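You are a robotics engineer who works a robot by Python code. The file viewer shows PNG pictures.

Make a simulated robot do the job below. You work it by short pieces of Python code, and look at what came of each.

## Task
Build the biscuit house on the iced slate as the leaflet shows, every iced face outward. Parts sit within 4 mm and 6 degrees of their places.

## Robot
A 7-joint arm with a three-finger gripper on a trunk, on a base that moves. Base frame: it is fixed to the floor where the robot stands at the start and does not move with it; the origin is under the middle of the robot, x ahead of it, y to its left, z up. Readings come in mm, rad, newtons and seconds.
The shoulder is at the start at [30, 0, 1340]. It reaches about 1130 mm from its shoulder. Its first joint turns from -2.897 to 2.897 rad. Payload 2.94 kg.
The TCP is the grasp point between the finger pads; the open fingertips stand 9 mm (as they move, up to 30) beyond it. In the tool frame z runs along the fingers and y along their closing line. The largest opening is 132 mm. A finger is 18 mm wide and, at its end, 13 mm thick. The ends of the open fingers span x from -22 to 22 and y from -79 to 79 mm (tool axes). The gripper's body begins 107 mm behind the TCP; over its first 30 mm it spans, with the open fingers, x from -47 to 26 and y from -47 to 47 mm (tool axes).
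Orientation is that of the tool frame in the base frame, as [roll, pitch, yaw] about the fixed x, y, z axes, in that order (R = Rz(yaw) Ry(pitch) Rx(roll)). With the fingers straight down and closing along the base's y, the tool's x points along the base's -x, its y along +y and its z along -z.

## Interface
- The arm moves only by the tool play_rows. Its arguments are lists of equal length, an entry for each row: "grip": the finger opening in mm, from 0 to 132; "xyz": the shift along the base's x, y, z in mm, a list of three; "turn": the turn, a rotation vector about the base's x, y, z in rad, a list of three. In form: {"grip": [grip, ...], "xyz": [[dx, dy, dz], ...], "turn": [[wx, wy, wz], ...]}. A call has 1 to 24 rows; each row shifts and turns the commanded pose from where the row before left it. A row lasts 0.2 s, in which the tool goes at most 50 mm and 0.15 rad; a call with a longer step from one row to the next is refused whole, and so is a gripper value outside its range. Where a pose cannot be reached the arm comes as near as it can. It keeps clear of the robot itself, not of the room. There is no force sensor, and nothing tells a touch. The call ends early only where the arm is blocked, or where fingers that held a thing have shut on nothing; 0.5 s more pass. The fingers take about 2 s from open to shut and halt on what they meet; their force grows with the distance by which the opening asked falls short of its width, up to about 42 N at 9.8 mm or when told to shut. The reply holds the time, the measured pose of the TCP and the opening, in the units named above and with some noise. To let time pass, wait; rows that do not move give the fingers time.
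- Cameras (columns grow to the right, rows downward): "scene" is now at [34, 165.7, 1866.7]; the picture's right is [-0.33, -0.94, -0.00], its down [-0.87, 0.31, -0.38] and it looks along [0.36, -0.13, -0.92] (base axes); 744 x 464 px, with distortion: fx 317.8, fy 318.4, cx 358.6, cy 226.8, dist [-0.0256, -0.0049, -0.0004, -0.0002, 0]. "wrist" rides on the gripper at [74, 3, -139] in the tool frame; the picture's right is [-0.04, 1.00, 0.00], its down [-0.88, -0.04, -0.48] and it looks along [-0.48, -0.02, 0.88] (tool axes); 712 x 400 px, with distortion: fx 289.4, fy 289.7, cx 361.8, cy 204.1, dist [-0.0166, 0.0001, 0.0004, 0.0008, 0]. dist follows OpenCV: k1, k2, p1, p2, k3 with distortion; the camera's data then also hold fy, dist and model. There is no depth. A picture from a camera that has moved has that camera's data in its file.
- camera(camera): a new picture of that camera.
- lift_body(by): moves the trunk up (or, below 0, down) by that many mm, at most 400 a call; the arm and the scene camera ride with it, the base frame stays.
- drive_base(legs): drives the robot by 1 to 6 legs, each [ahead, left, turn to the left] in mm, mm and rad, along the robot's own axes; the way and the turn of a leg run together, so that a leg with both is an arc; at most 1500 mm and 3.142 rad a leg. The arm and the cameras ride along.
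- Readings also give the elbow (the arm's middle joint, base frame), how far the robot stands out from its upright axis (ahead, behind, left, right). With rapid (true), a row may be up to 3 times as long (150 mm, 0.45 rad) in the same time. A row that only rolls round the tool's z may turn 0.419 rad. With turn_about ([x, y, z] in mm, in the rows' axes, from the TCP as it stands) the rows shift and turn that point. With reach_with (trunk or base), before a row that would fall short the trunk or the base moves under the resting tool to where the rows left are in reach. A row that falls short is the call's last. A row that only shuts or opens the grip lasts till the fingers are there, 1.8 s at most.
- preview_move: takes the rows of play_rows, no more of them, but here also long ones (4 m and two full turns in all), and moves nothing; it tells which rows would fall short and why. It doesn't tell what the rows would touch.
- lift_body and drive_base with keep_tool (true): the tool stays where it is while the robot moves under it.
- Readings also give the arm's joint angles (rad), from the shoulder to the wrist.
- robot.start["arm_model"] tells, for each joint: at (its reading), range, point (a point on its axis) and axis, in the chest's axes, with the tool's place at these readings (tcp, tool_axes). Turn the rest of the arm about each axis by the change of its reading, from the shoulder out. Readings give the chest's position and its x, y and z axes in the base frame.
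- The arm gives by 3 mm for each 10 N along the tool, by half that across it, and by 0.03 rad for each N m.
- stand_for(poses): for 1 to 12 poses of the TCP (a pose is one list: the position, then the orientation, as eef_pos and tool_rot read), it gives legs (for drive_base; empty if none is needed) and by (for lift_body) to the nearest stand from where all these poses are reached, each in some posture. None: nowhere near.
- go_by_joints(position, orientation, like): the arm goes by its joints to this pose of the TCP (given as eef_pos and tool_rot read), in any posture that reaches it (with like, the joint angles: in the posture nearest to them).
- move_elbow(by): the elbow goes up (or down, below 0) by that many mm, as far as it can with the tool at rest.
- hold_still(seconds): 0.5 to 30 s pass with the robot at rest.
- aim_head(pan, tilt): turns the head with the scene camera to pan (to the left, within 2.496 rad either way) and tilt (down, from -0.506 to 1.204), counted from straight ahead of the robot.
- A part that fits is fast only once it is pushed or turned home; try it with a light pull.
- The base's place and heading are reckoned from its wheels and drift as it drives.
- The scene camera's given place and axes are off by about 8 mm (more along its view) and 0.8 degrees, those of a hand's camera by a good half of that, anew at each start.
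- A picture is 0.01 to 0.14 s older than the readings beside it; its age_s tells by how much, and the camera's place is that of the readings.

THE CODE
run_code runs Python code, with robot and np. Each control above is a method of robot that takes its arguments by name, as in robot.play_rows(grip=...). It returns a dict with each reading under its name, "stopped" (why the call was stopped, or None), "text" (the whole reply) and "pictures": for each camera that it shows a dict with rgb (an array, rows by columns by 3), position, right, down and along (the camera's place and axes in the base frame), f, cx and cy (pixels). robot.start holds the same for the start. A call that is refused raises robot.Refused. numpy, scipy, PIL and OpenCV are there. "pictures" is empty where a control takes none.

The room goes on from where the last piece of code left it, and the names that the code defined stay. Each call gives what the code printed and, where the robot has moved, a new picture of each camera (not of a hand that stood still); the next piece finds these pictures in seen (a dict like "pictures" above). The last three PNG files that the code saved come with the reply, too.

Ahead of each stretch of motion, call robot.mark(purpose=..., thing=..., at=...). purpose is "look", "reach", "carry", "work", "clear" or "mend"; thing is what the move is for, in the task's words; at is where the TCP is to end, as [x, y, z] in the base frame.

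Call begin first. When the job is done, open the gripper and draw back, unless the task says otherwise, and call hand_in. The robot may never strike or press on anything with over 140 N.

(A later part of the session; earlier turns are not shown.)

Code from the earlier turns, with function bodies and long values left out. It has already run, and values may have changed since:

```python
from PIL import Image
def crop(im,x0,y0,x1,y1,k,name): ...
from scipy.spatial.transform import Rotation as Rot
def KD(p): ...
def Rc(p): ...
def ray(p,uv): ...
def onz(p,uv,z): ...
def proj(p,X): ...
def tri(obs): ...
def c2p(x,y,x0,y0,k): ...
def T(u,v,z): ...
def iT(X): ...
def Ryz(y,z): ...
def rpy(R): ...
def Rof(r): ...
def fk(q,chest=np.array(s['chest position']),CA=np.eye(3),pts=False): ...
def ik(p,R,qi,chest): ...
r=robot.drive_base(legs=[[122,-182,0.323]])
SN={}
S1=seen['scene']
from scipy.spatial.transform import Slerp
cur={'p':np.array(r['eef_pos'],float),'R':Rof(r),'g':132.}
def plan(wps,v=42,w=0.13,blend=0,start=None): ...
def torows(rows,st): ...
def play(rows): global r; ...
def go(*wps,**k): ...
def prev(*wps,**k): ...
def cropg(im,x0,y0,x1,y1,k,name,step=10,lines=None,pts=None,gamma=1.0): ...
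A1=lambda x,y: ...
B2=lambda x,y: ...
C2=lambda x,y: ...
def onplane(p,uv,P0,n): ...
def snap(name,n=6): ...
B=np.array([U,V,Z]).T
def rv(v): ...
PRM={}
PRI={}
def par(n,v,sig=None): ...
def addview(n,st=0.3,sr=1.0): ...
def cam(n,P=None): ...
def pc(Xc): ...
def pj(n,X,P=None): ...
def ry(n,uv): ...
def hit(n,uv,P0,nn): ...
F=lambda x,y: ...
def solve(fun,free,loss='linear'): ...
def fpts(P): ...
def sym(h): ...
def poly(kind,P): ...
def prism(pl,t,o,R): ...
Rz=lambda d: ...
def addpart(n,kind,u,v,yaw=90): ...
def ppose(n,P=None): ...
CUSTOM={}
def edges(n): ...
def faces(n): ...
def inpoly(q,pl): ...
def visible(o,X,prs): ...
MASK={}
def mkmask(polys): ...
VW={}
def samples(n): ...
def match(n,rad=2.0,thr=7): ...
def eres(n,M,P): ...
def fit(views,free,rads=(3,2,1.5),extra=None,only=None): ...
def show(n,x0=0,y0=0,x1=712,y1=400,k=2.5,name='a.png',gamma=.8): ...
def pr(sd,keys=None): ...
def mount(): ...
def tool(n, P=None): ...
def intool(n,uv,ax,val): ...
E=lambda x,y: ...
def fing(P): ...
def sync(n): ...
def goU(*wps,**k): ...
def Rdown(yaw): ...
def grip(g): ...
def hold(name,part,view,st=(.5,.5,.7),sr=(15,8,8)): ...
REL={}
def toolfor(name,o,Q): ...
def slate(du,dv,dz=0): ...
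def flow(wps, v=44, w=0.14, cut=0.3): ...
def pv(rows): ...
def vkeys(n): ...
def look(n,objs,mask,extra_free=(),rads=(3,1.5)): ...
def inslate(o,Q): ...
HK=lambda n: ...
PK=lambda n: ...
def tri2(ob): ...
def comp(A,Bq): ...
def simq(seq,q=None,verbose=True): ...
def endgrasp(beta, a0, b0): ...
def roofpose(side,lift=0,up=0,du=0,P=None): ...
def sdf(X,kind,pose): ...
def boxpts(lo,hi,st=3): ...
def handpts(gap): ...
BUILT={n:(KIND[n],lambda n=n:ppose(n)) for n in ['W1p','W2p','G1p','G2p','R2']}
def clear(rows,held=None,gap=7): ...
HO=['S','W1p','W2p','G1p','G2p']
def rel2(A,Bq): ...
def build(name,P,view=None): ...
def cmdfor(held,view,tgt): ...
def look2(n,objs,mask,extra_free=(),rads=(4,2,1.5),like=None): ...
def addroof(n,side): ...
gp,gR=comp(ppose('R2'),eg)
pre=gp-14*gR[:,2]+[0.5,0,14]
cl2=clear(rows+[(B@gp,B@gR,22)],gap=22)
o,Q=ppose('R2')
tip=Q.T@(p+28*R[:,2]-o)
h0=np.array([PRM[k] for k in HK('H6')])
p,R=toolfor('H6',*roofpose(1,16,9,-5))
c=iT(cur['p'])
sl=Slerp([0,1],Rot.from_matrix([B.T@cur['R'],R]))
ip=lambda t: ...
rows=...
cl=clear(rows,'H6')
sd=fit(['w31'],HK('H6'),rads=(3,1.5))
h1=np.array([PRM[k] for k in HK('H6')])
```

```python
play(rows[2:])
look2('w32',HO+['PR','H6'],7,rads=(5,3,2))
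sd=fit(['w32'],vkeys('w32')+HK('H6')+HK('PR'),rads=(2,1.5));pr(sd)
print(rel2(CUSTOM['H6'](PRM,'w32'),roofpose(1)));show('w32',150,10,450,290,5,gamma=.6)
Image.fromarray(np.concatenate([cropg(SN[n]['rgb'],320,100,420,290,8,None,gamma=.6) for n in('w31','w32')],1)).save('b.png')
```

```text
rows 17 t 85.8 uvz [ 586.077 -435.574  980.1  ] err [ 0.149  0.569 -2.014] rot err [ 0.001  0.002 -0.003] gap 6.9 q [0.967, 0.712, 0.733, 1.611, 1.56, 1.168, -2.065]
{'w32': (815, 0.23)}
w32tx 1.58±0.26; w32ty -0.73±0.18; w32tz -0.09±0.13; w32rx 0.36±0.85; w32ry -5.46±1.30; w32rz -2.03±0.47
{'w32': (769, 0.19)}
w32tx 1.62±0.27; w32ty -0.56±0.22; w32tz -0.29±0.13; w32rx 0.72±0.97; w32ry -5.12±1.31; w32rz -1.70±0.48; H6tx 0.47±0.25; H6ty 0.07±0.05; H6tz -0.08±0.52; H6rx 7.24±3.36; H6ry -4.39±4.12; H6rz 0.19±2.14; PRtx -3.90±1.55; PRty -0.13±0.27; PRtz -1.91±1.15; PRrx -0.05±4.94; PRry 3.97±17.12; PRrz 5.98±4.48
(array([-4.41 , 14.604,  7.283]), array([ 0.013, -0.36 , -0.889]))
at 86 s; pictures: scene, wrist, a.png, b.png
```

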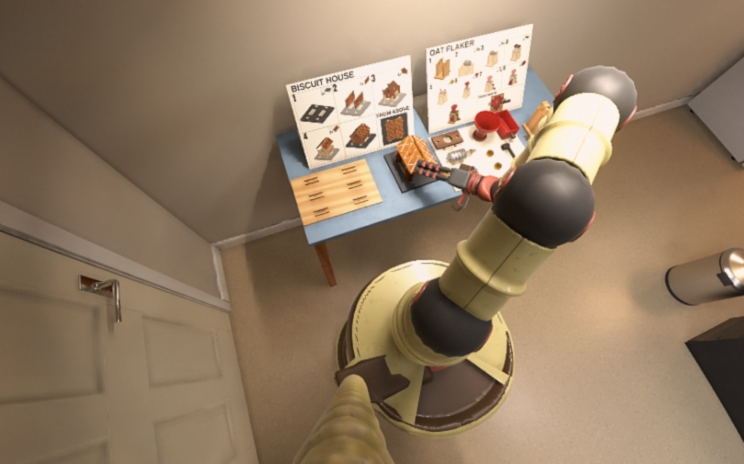

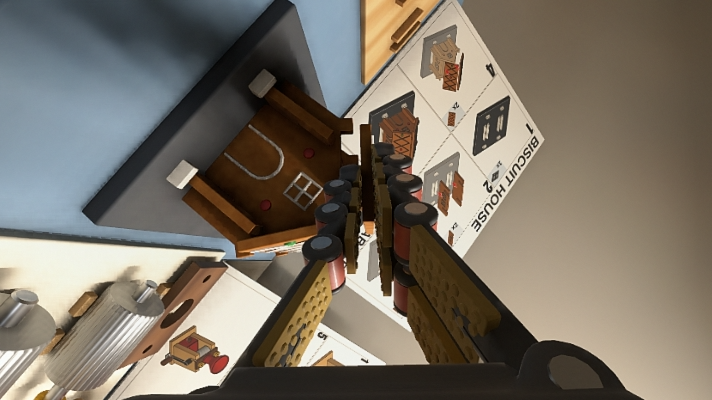

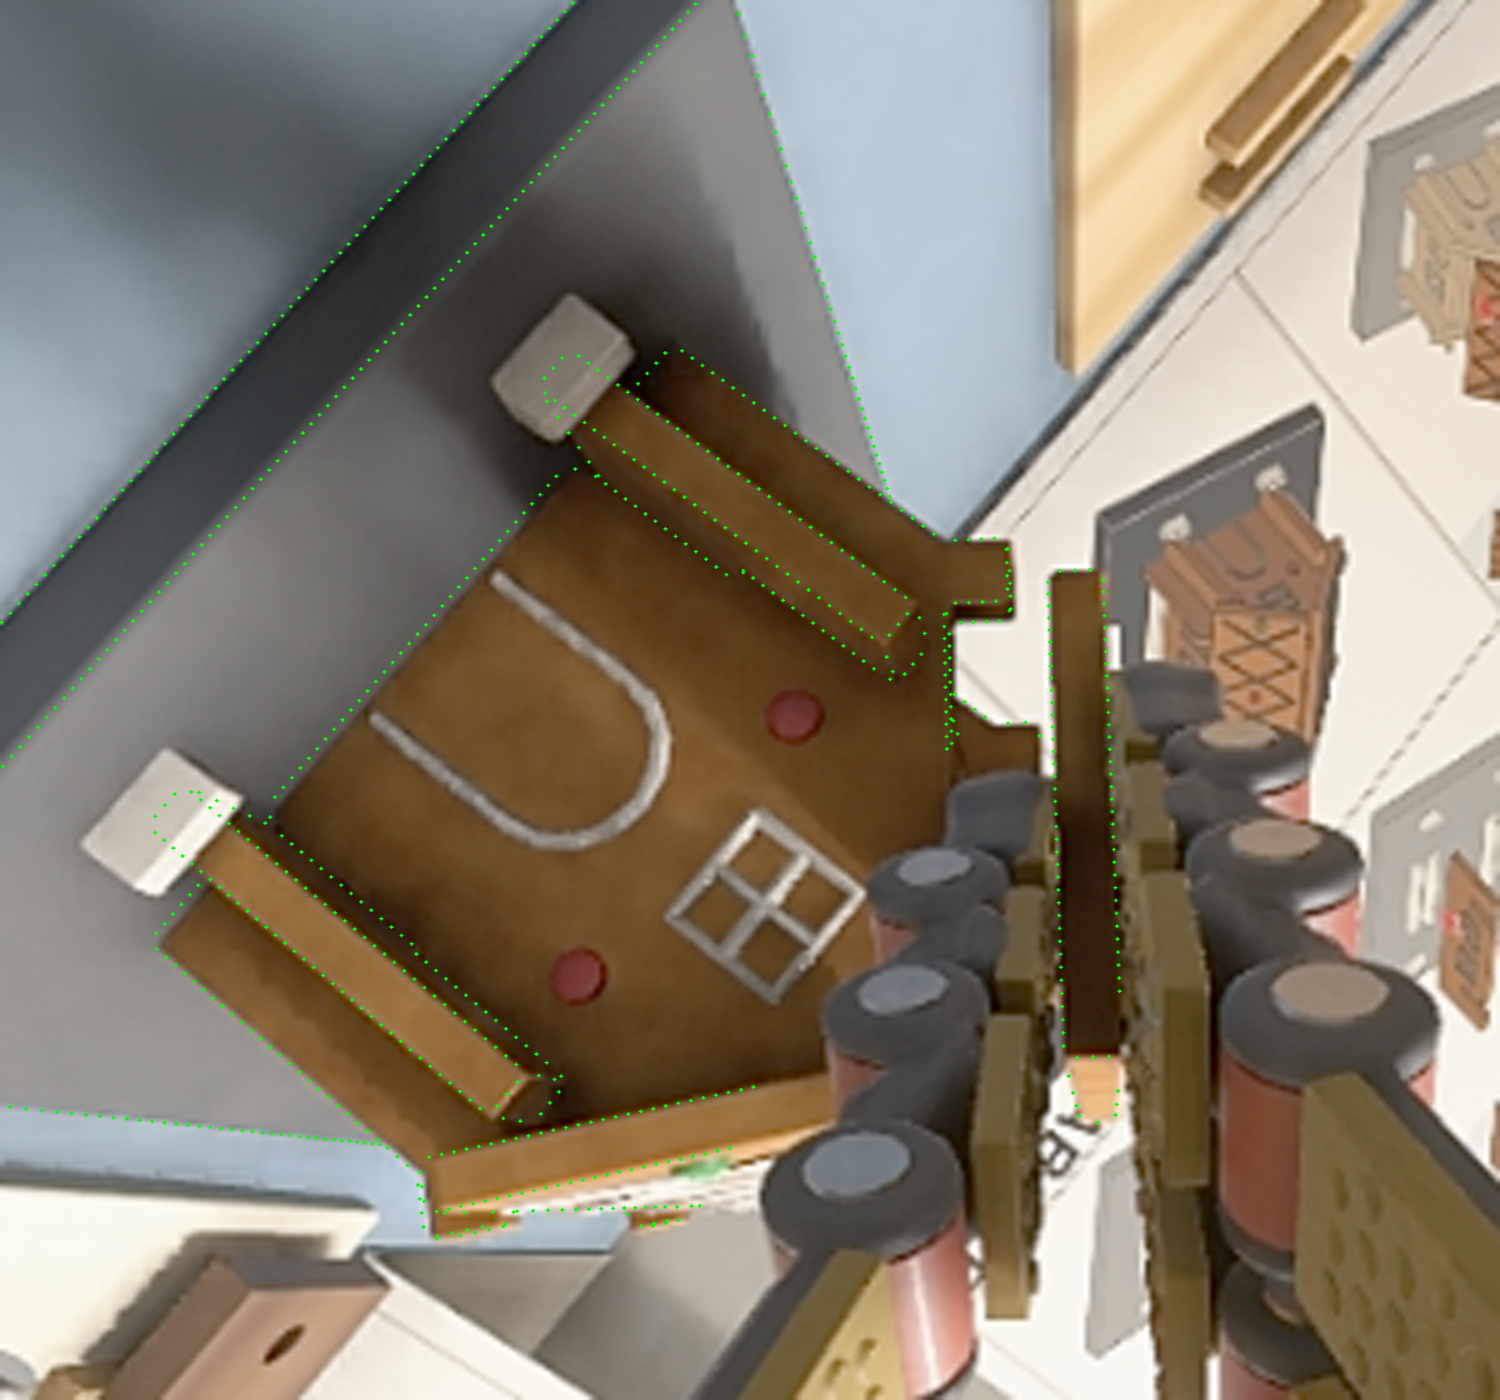

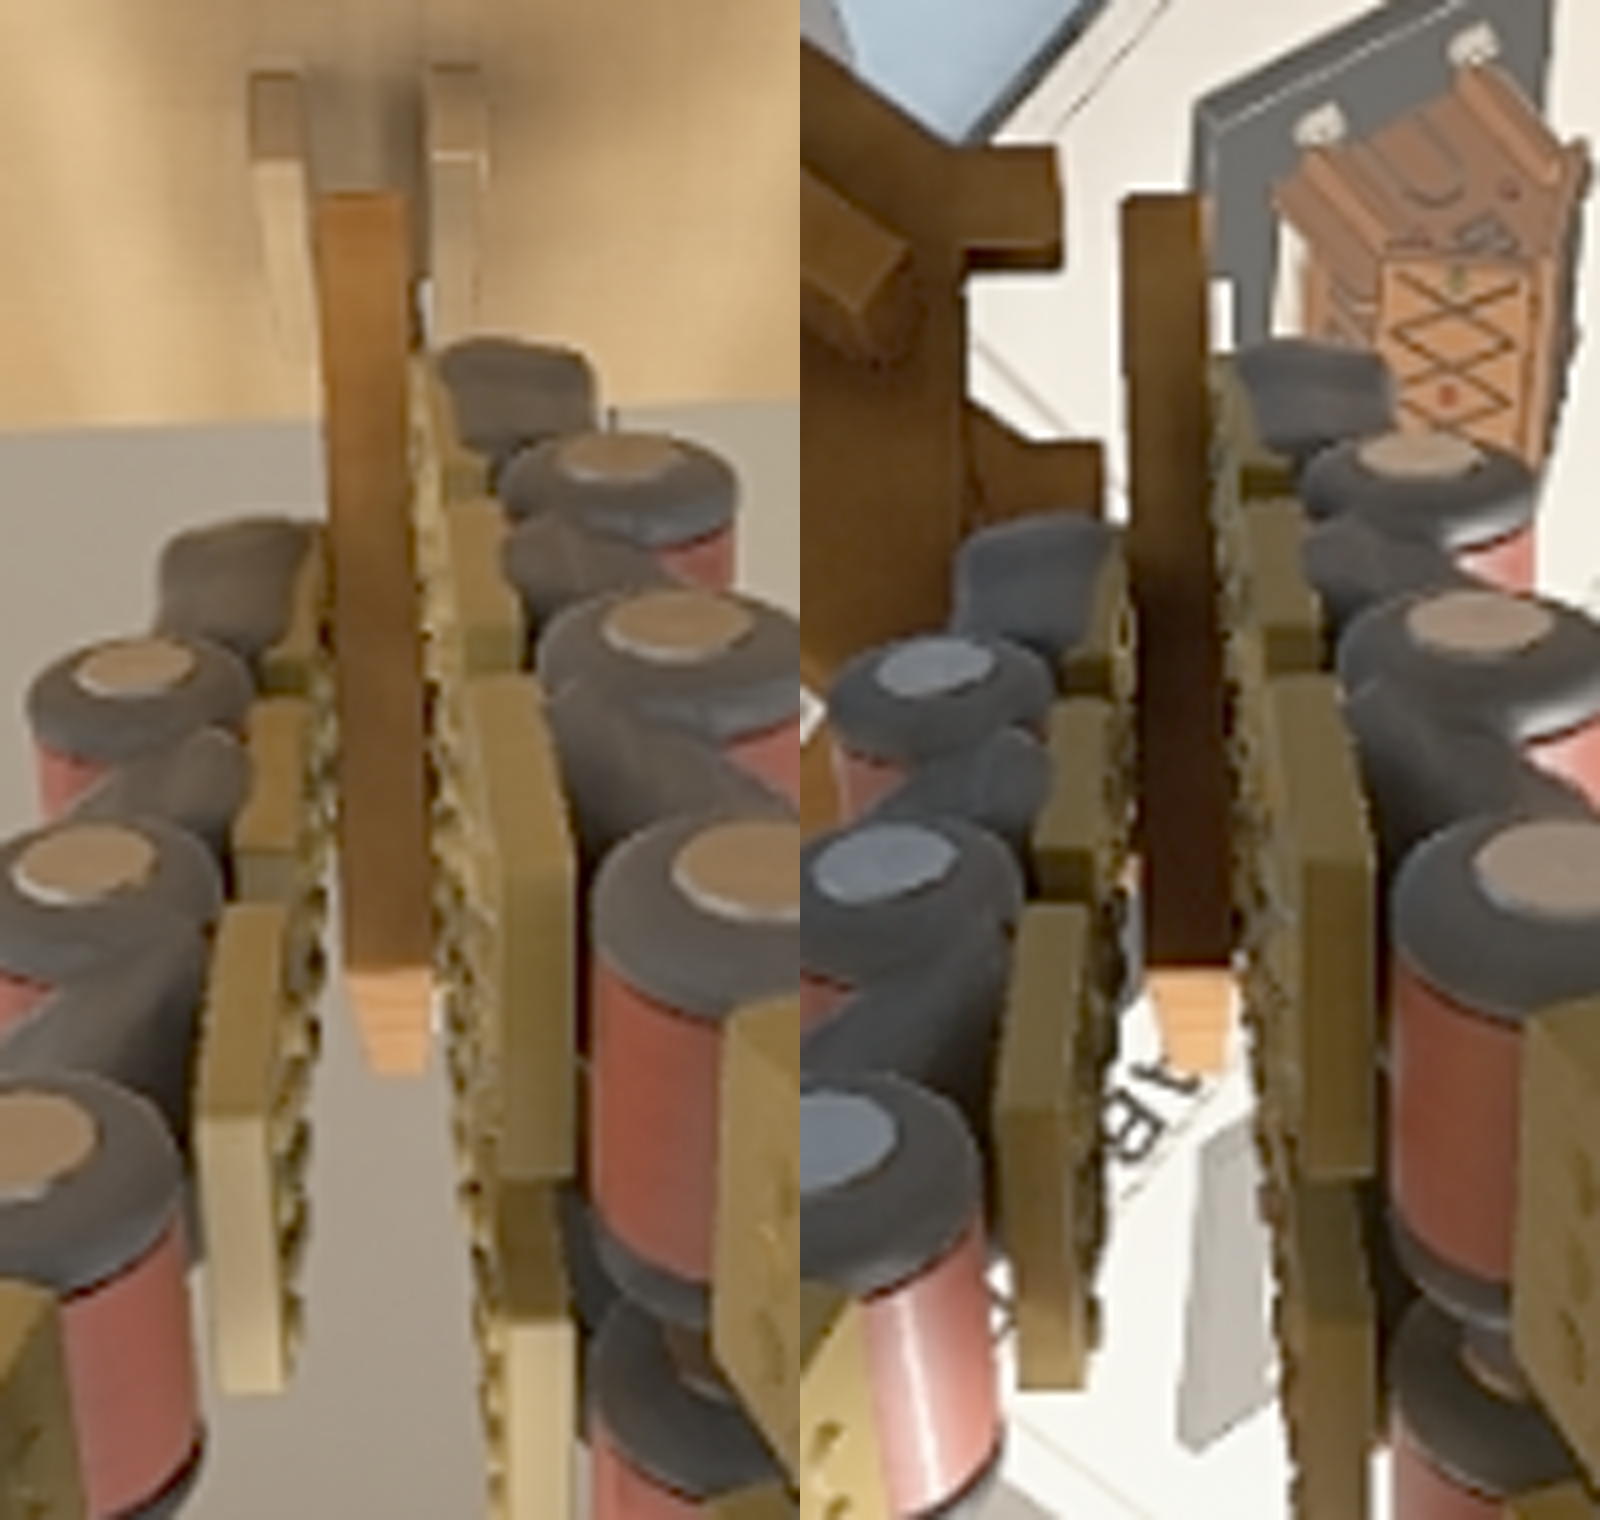

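```python
for k in HK('PR'): PRM[k]=0
PRI['H6rx']=(2,4);PRI['H6ry']=(0,3);PRI['H6rz']=(-2,4)
vs=['w23','w25','w27','w30','w31','w32']
sd=fit(vs,vkeys('w25')+vkeys('w27')+vkeys('w32')+HK('H6')+HK('PR')+PK('G2p'),rads=(2,1.5));pr(sd)
print(rel2(CUSTOM['H6'](PRM,'w32'),roofpose(1)),inslate(*ppose('G2p')))
a=cmdfor('H6','w32',roofpose(1,2.5,3,-2))
goU(a+(None,4))
look2('w33',HO+['PR','H6'],7,like='w32',rads=(3,2,1.5))
print(rel2(CUSTOM['H6'](PRM,'w33'),roofpose(1)));show('w33',260,80,420,260,8,gamma=.6)
p,R=tool('w33');X=handpts(7)@R.T+p;print({n:round(sdf(X,k,f()).min(),1) for n,(k,f) in BUILT.items()})
```

```text
{'w23': (900, 0.14), 'w25': (1220, 0.16), 'w27': (1000, 0.12), 'w30': (85, 0.25), 'w31': (83, 0.22), 'w32': (790, 0.18)}
w25tx -2.10±0.09; w25ty -1.20±0.07; w25tz 0.80±0.09; w25rx -2.93±0.35; w25ry 5.08±0.53; w25rz -0.86±0.33; w27tx -1.00±0.17; w27ty 0.25±0.12; w27tz -0.22±0.11; w27rx -3.88±0.50; w27ry 2.69±0.70; w27rz -1.19±0.48; w32tx 1.35±0.27; w32ty -0.73±0.20; w32tz -0.20±0.12; w32rx 0.43±0.91; w32ry -4.14±1.28; w32rz -1.90±0.47; H6tx 0.53±0.16; H6ty 0.08±0.03; H6tz -0.21±0.36; H6rx 4.43±1.83; H6ry 0.09±2.01; H6rz -2.87±1.30; PRtx -0.55±0.26; PRty 0.52±0.12; PRtz 0.84±0.49; PRrx 0.08±2.39; PRry 2.66±4.76; PRrz 0.46±1.15; G2pu 625.79±0.10; G2pv -452.02±0.05; G2py 92.68±0.11; G2pl -0.26±0.10
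(array([-4.664, 14.747,  6.978]), array([-0.029, -0.076, -0.56 ])) (array([-39.268,   0.189,   0.   ]), array([-0.263,  0.   , 90.608]))
rows 4 t 87.0 uvz [ 588.632 -440.858  969.1  ] err [-0.269  0.529 -0.568] rot err [-0.002 -0.005 -0.001] gap 6.9 q [0.97, 0.752, 0.733, 1.573, 1.552, 1.178, -2.075]
{'w33': (779, 0.16)}
w33tx 1.23±0.24; w33ty -0.57±0.18; w33tz 1.09±0.10; w33rx -1.02±0.86; w33ry -5.26±1.21; w33rz -1.70±0.45
(array([-2.086,  3.349,  2.966]), array([-0.238, -0.144,  0.342]))
{'W1p': np.float64(13.3), 'W2p': np.float64(33.9), 'G1p': np.float64(75.7), 'G2p': np.float64(3.8), 'PR': np.float64(10.6)}
at 87 s; pictures: scene, wrist, a.png
```

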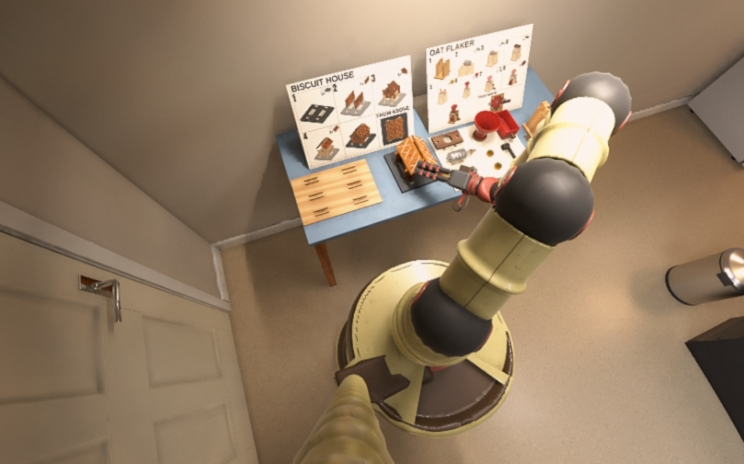

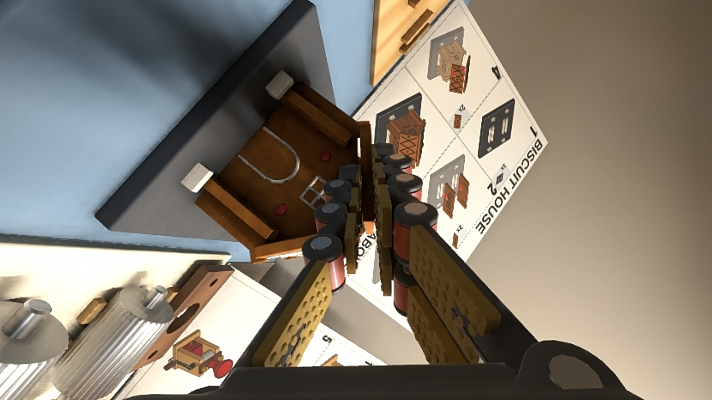

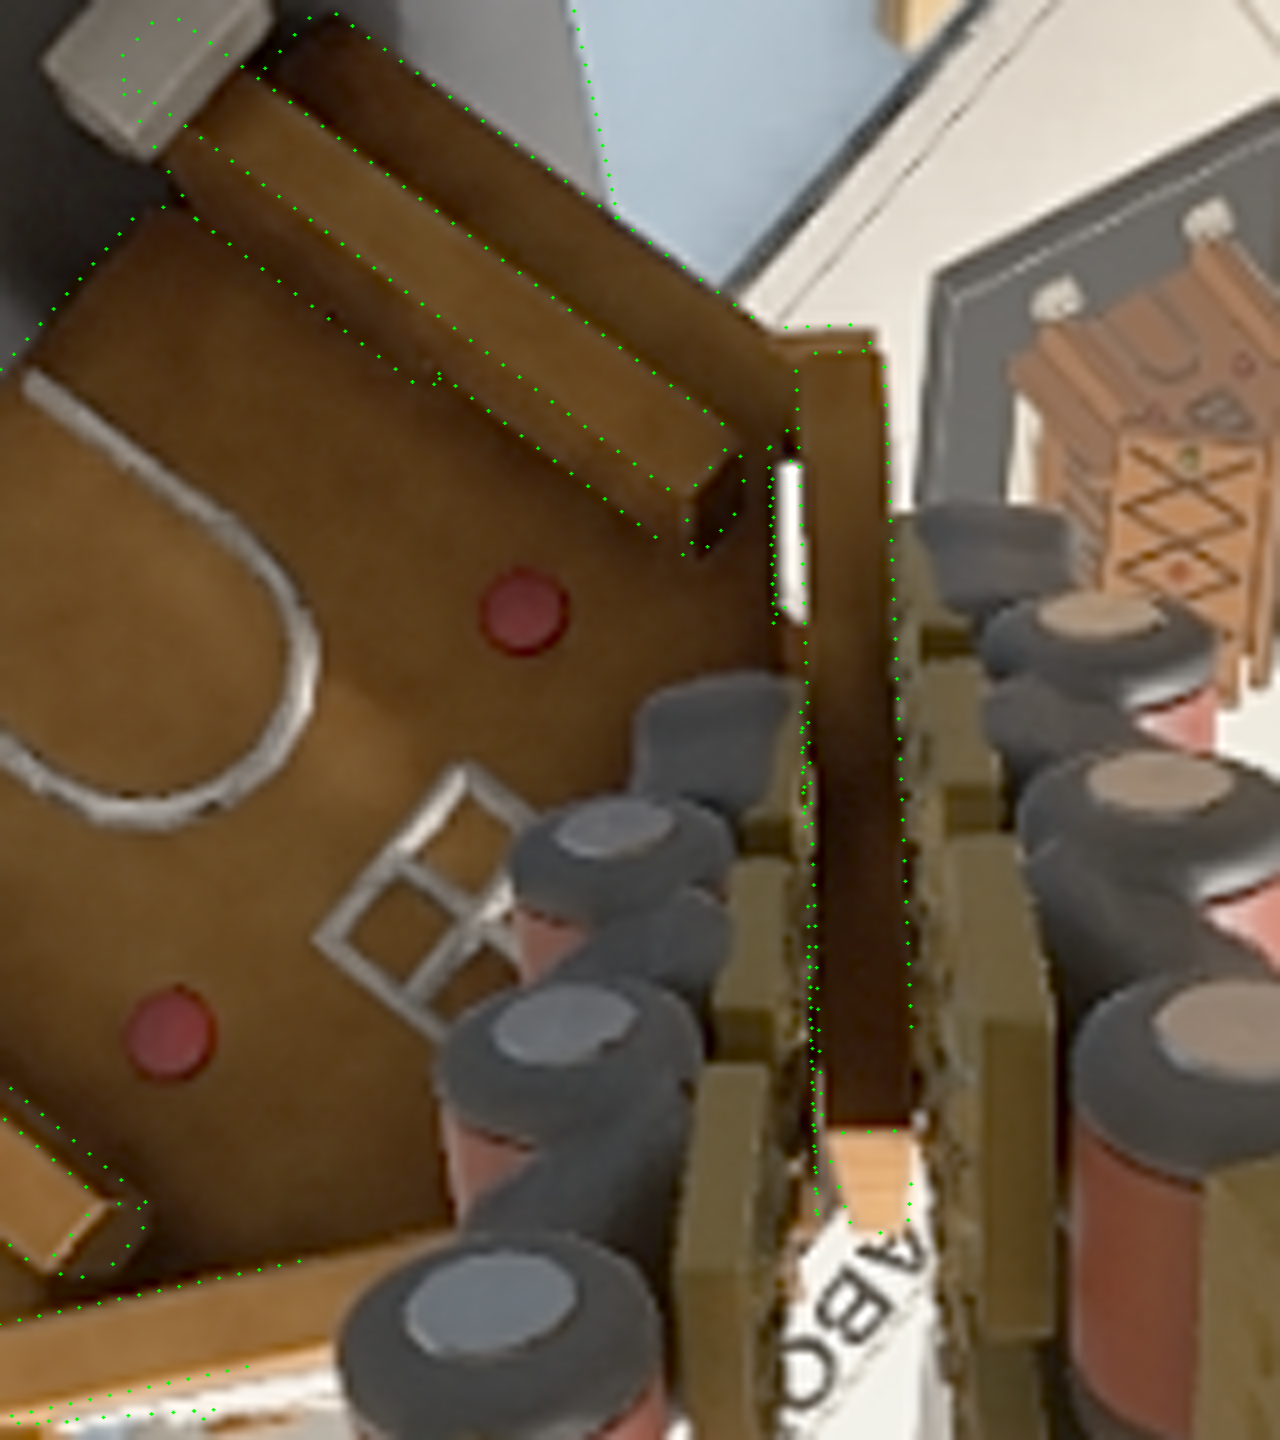

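```python
a=cmdfor('H6','w33',roofpose(1,0.2,.6,-.5))
goU(a+(None,2))
look2('w34',HO+['PR','H6'],7,like='w33',rads=(3,2,1.5))
print(rel2(CUSTOM['H6'](PRM,'w34'),roofpose(1)));show('w34',260,80,420,260,8,gamma=.6)
p,R=tool('w34');X=handpts(22)@R.T+p;print({n:round(sdf(X,k,f()).min(),1) for n,(k,f) in BUILT.items()})
```

```text
rows 3 t 88.0 uvz [ 589.771 -440.606  964.3  ] err [-0.848  0.903 -1.731] rot err [-0.003 -0.001  0.001] gap 6.9 q [0.967, 0.77, 0.709, 1.58, 1.552, 1.171, -2.066]
{'w34': (789, 0.15)}
w34tx 2.60±0.25; w34ty -0.08±0.18; w34tz 0.61±0.10; w34rx -0.41±0.84; w34ry -2.96±1.26; w34rz -0.05±0.45
(array([-0.792,  0.957,  0.791]), array([-0.008,  0.202, -0.014]))
{'W1p': np.float64(11.4), 'W2p': np.float64(25.3), 'G1p': np.float64(75.0), 'G2p': np.float64(2.4), 'PR': np.float64(11.4)}
at 88 s; pictures: scene, wrist, a.png
```

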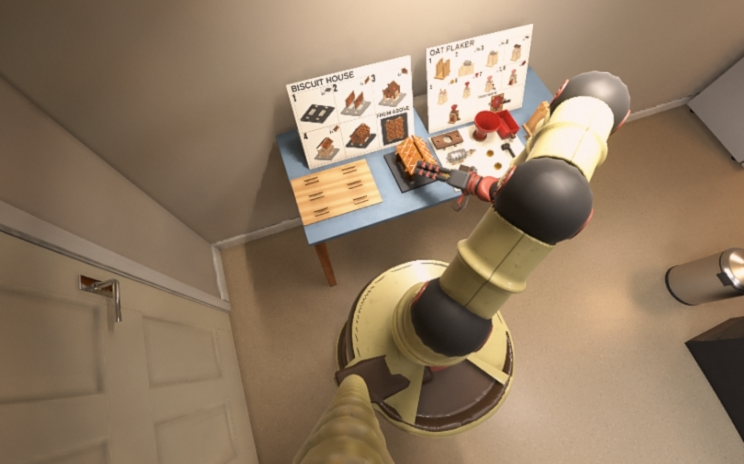

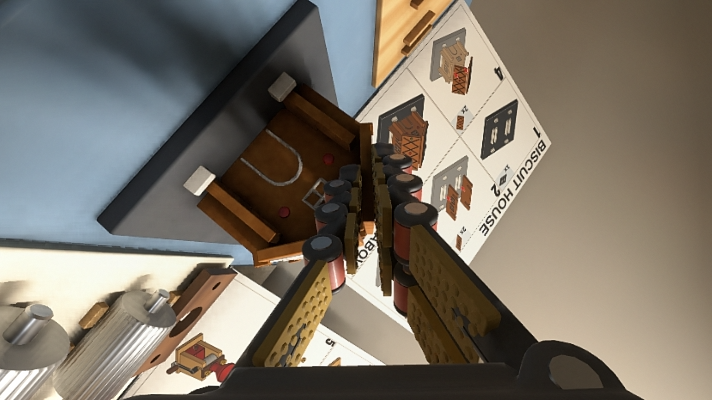

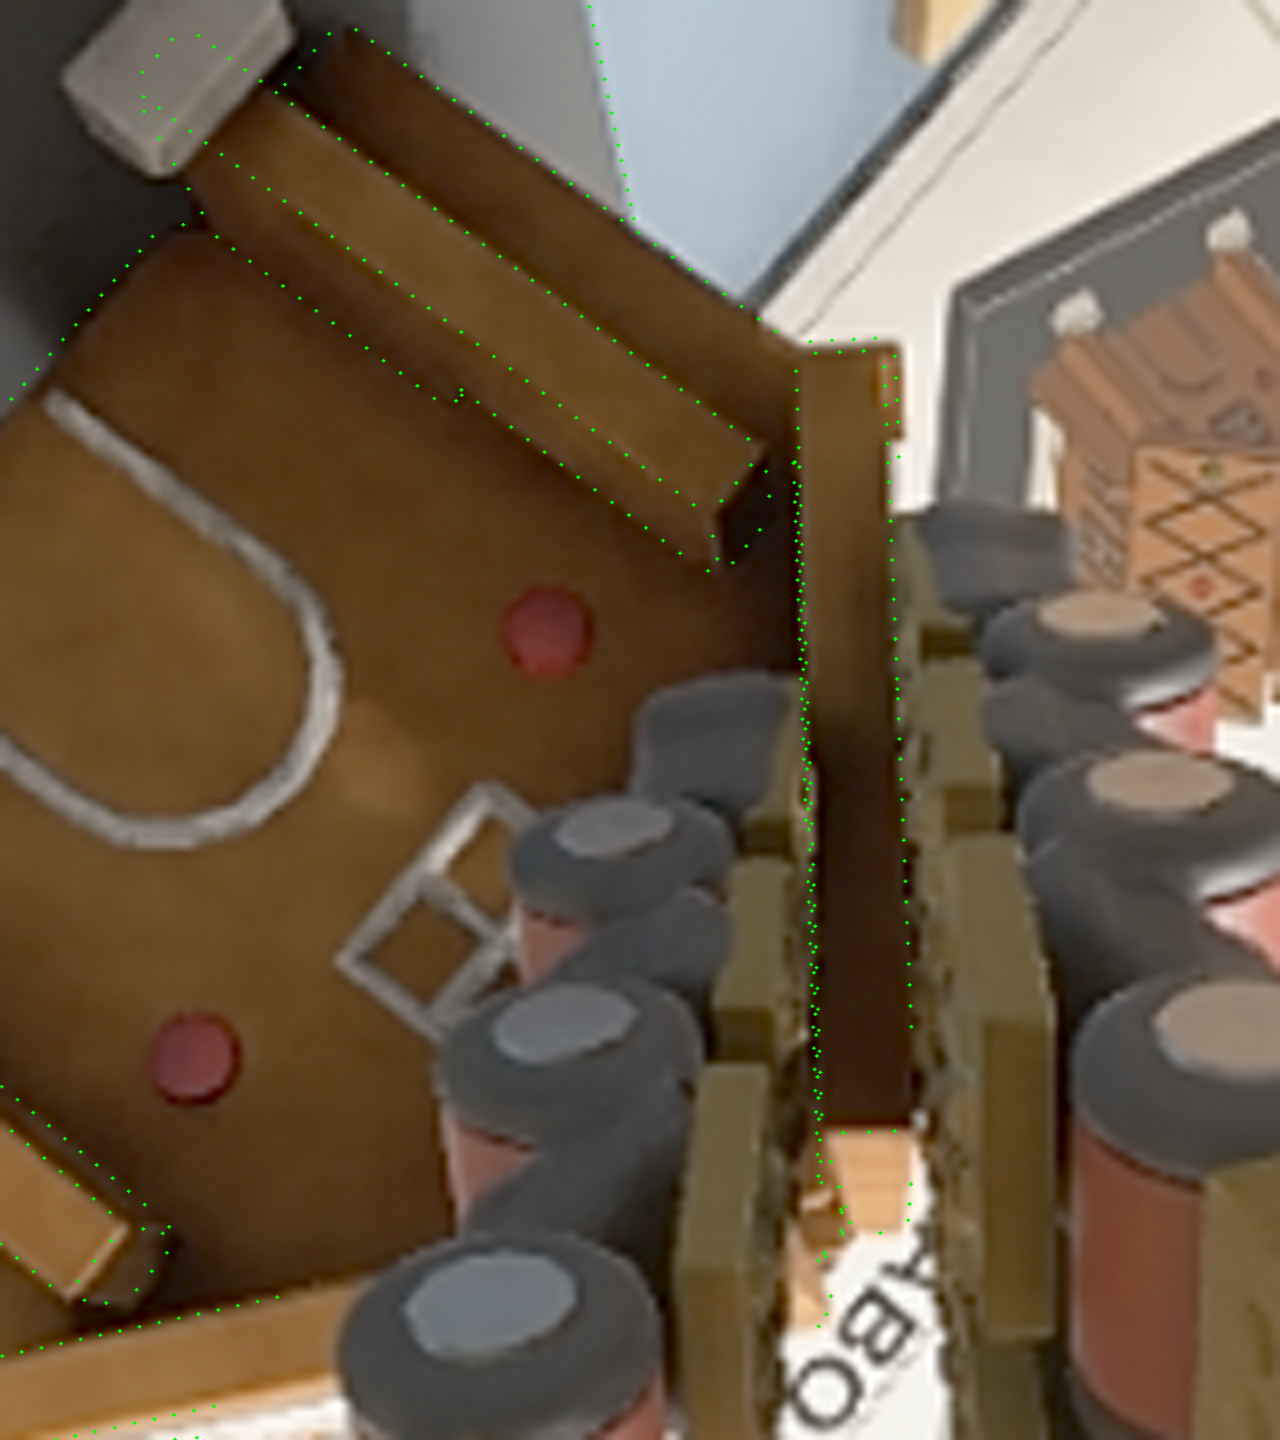

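```python
c=iT(cur['p']);Rt=B.T@cur['R'];addroof('PL',1)
e=c+[-105,-25,65]
robot.mark(purpose='clear',thing='second roof panel',at=list(B@e))
grip(22)
rows=flow([(c-20*Rt[:,2]+[-26,0,0],None,22,15),(e,None,132,30)]);pv(rows);cl=clear(rows,gap=22)
play(rows)
if r['finger_gap']<125: print(robot.hold_still(seconds=1)['finger_gap'])
look2('w35',HO+['PR','PL'],132,rads=(4,2),like='w34')
sd=fit(['w35','w27'],vkeys('w35')+HK('PL')+HK('PR'),rads=(2,1.5));pr(sd)
show('w35',180,20,420,230,6,gamma=.7);cropg(SN['w35']['rgb'],180,20,420,230,6,'b.png',gamma=.7)
ims=[robot.camera(camera='scene')['pictures']['scene'] for i in range(6)]
SE=np.mean([i['rgb'].astype(float) for i in ims],0).astype(np.uint8)
Image.fromarray(np.concatenate([cropg(S1['rgb'],270,90,540,240,5,None),cropg(SE,270,90,540,240,5,None)],0)).save('c.png')
```

```text
rows 1 t 88.9 uvz [ 591.068 -440.196  965.7  ] err [ 0.449  1.313 -0.331] rot err [-0.002 -0.001 -0.002] gap 21.8 q [0.967, 0.771, 0.709, 1.58, 1.555, 1.173, -2.066]
6 every row is in reach
[[  7.1   8.1  14.6  34.4  57.5  81.5]
 [925.6 928.2 932.6 943.4 960.8 979.8]]
rows 6 t 91.1 uvz [ 484.407 -465.879 1029.3  ] err [-1.212  0.63  -1.731] rot err [ 0.001  0.002 -0.005] gap 131.1 q [1.203, 0.604, 0.695, 1.758, 1.323, 1.19, -2.063]
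{'w35': (598, 0.19)}
w35tx 1.67±0.42; w35ty -0.39±0.40; w35tz 1.59±0.22; w35rx 2.91±1.21; w35ry -1.50±1.29; w35rz 2.26±0.79
{'w35': (593, 0.15), 'w27': (1001, 0.13)}
w35tx 2.46±0.53; w35ty -0.64±0.46; w35tz 1.15±0.27; w35rx 2.17±1.34; w35ry -2.76±1.55; w35rz 0.97±0.88; PLtx 0.91±1.72; PLty 0.90±0.24; PLtz 0.34±0.61; PLrx -1.54±4.24; PLry -4.89±7.02; PLrz 3.54±2.49; PRtx -0.43±0.20; PRty 0.46±0.18; PRtz 0.91±0.17; PRrx -0.96±3.09; PRry -0.53±3.46; PRrz 0.77±1.07
at 91 s; pictures: scene, wrist, a.png, b.png, c.png
```

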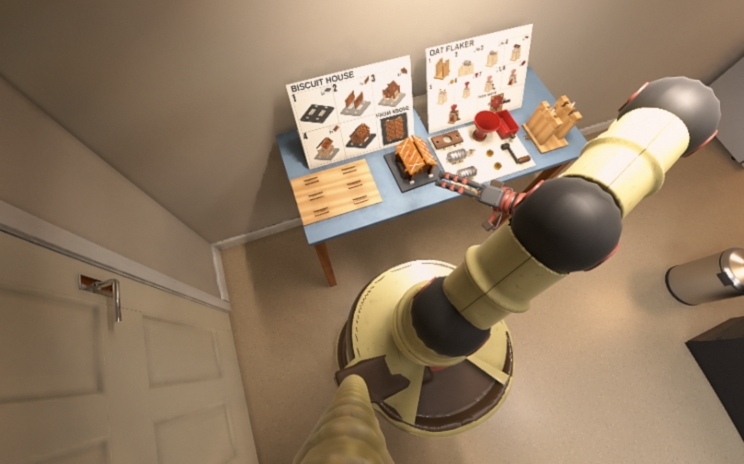

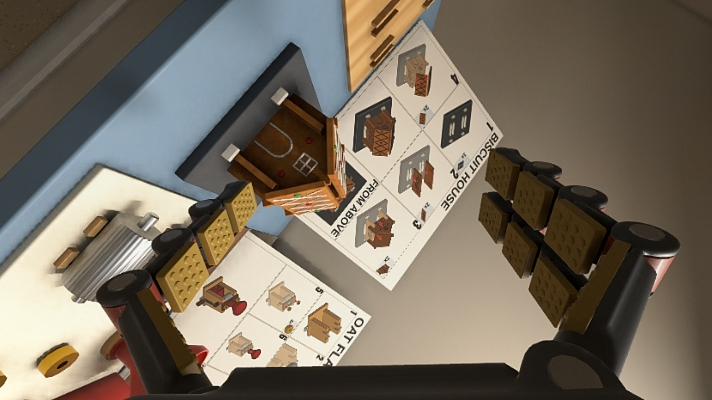

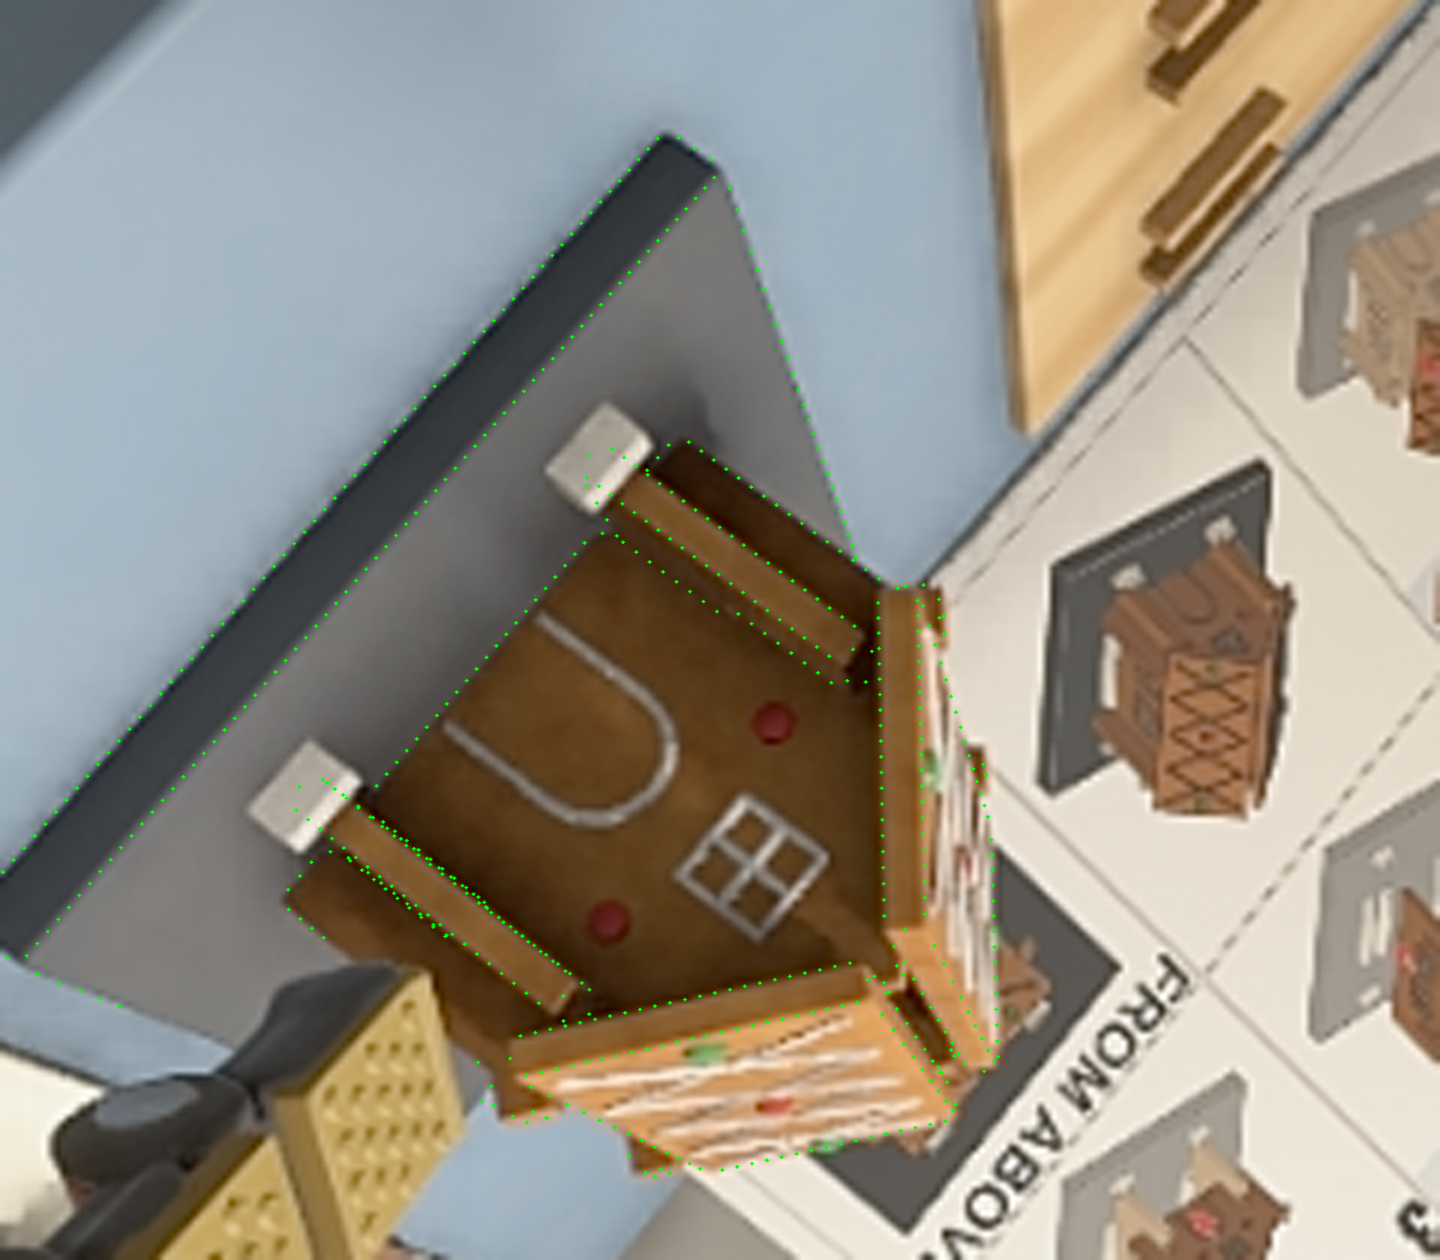

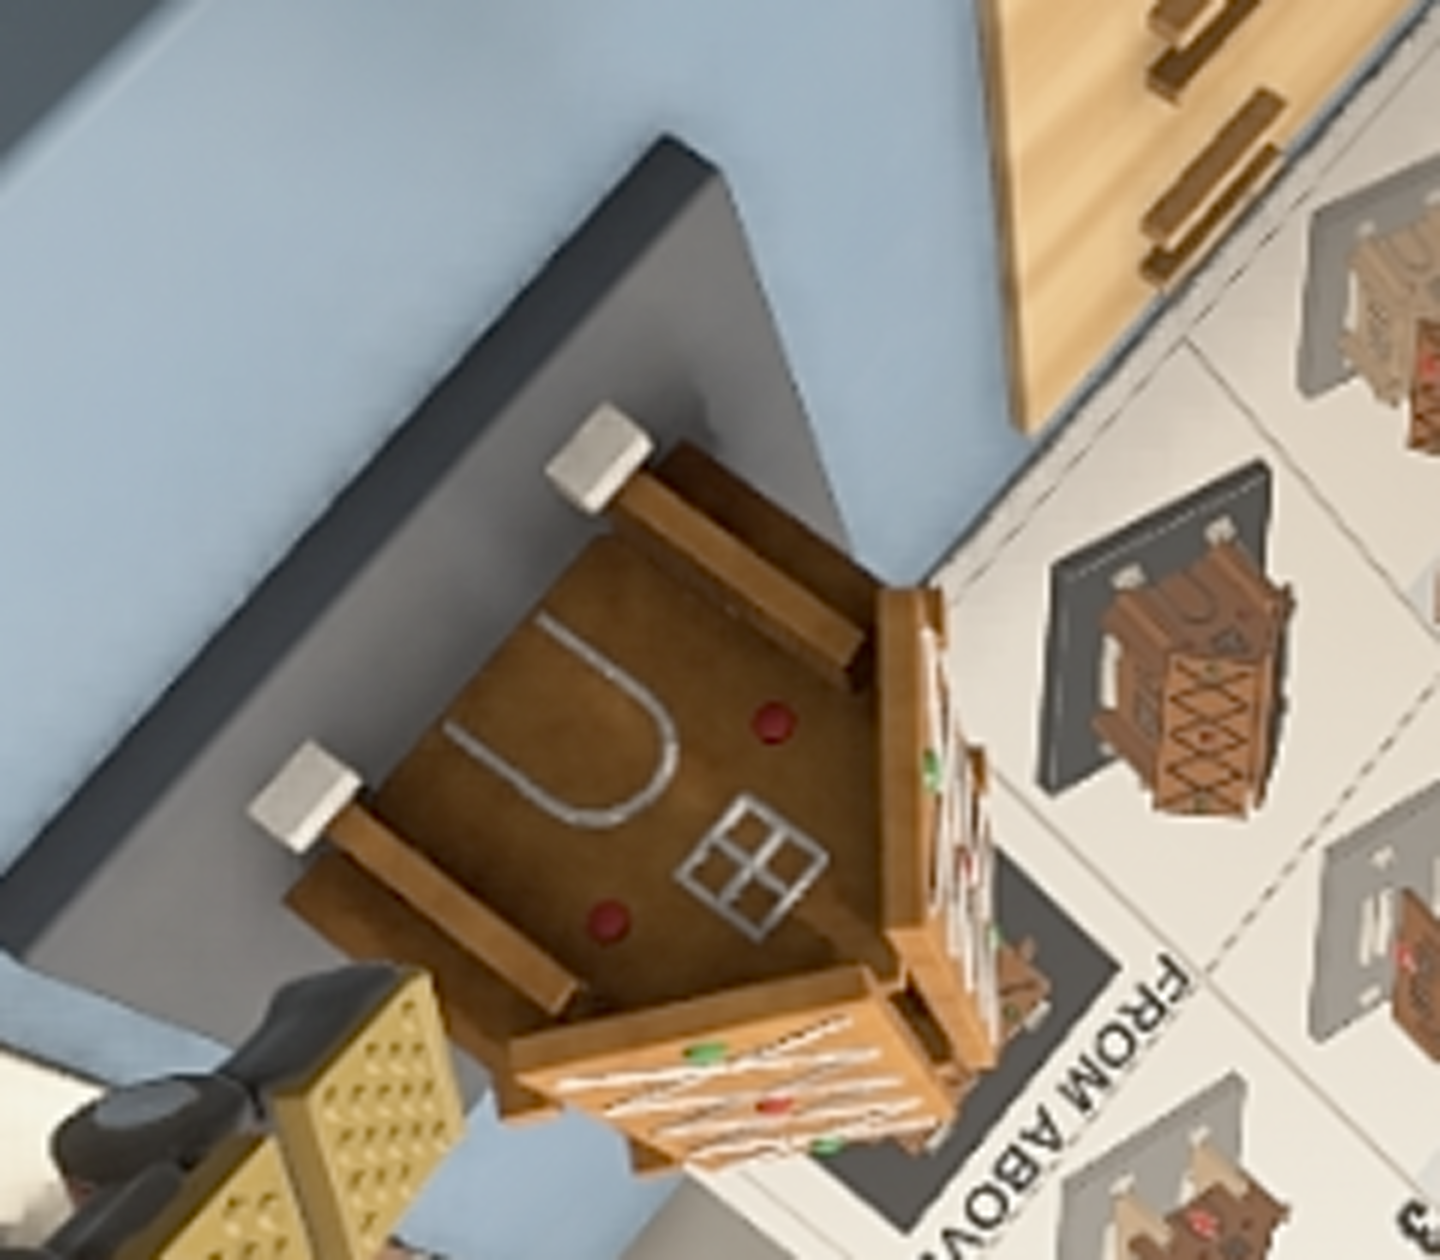

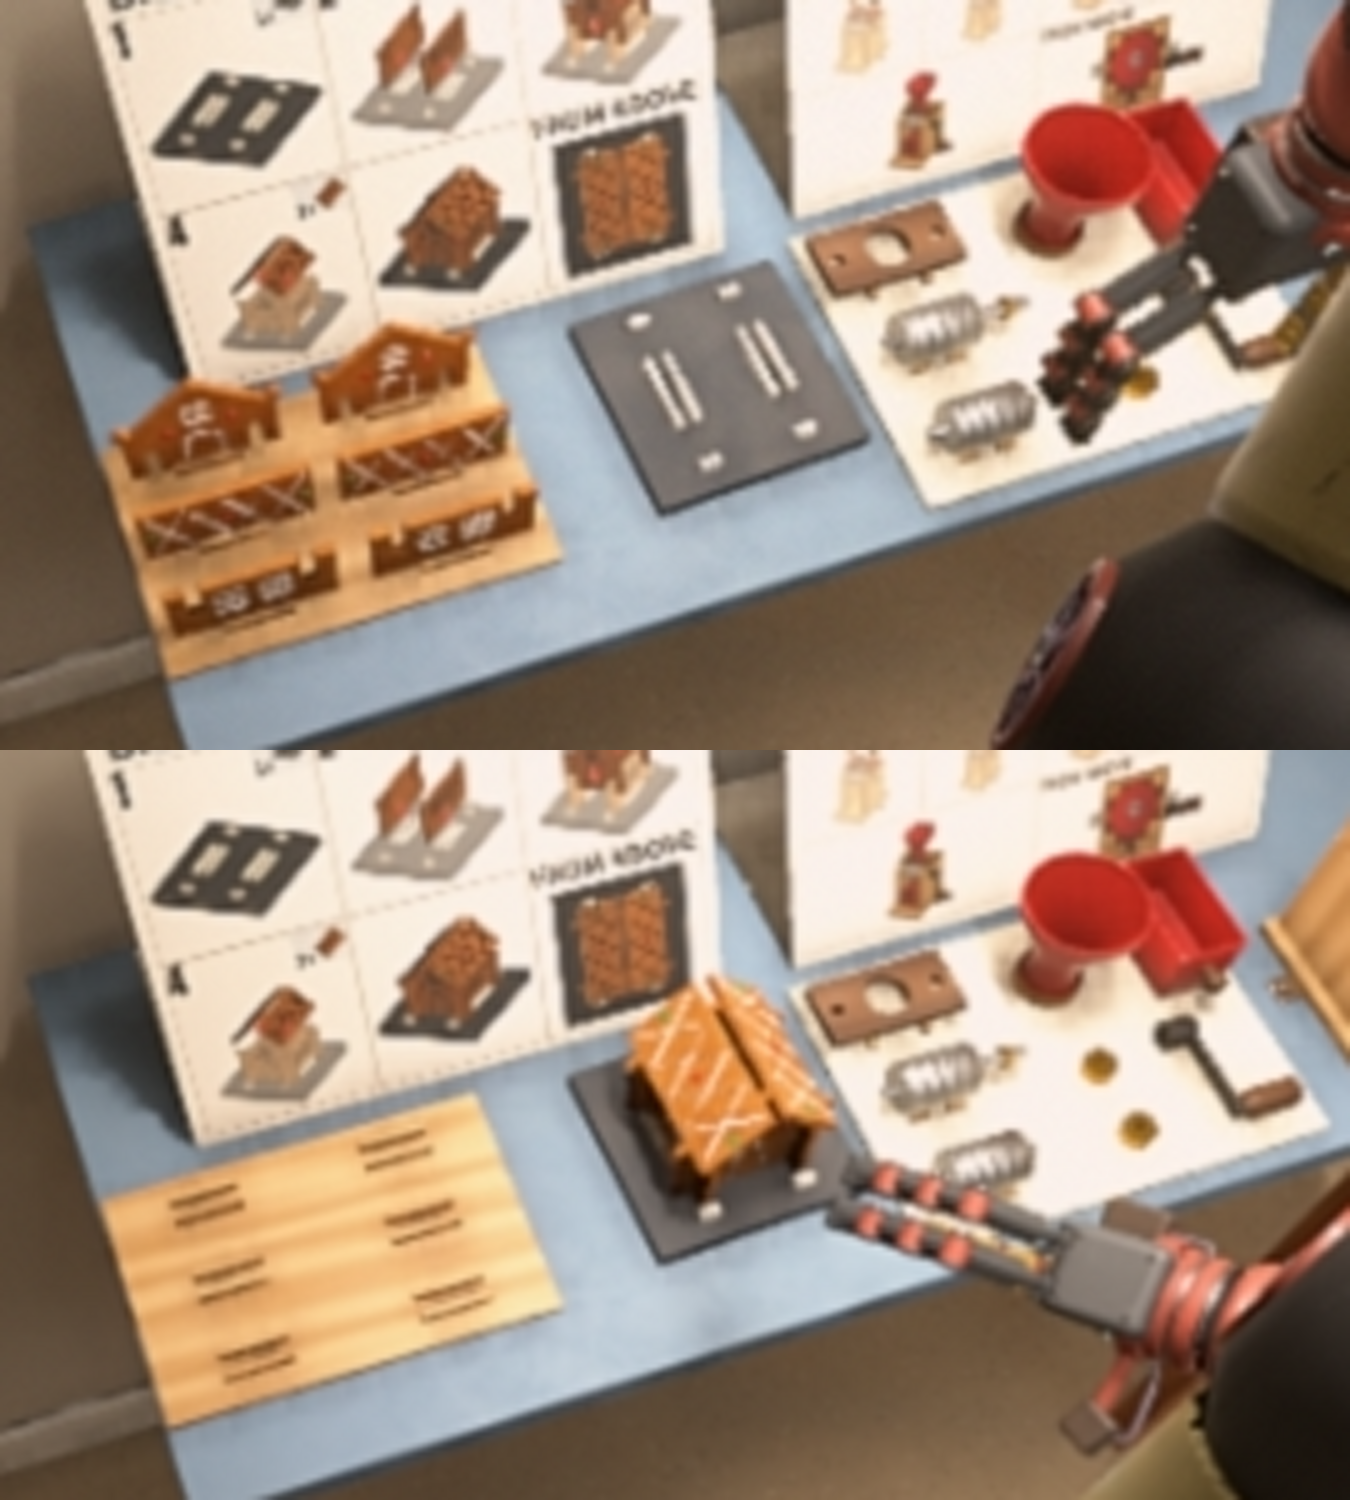

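Request:
hand_in()

```text
Handed in.
```

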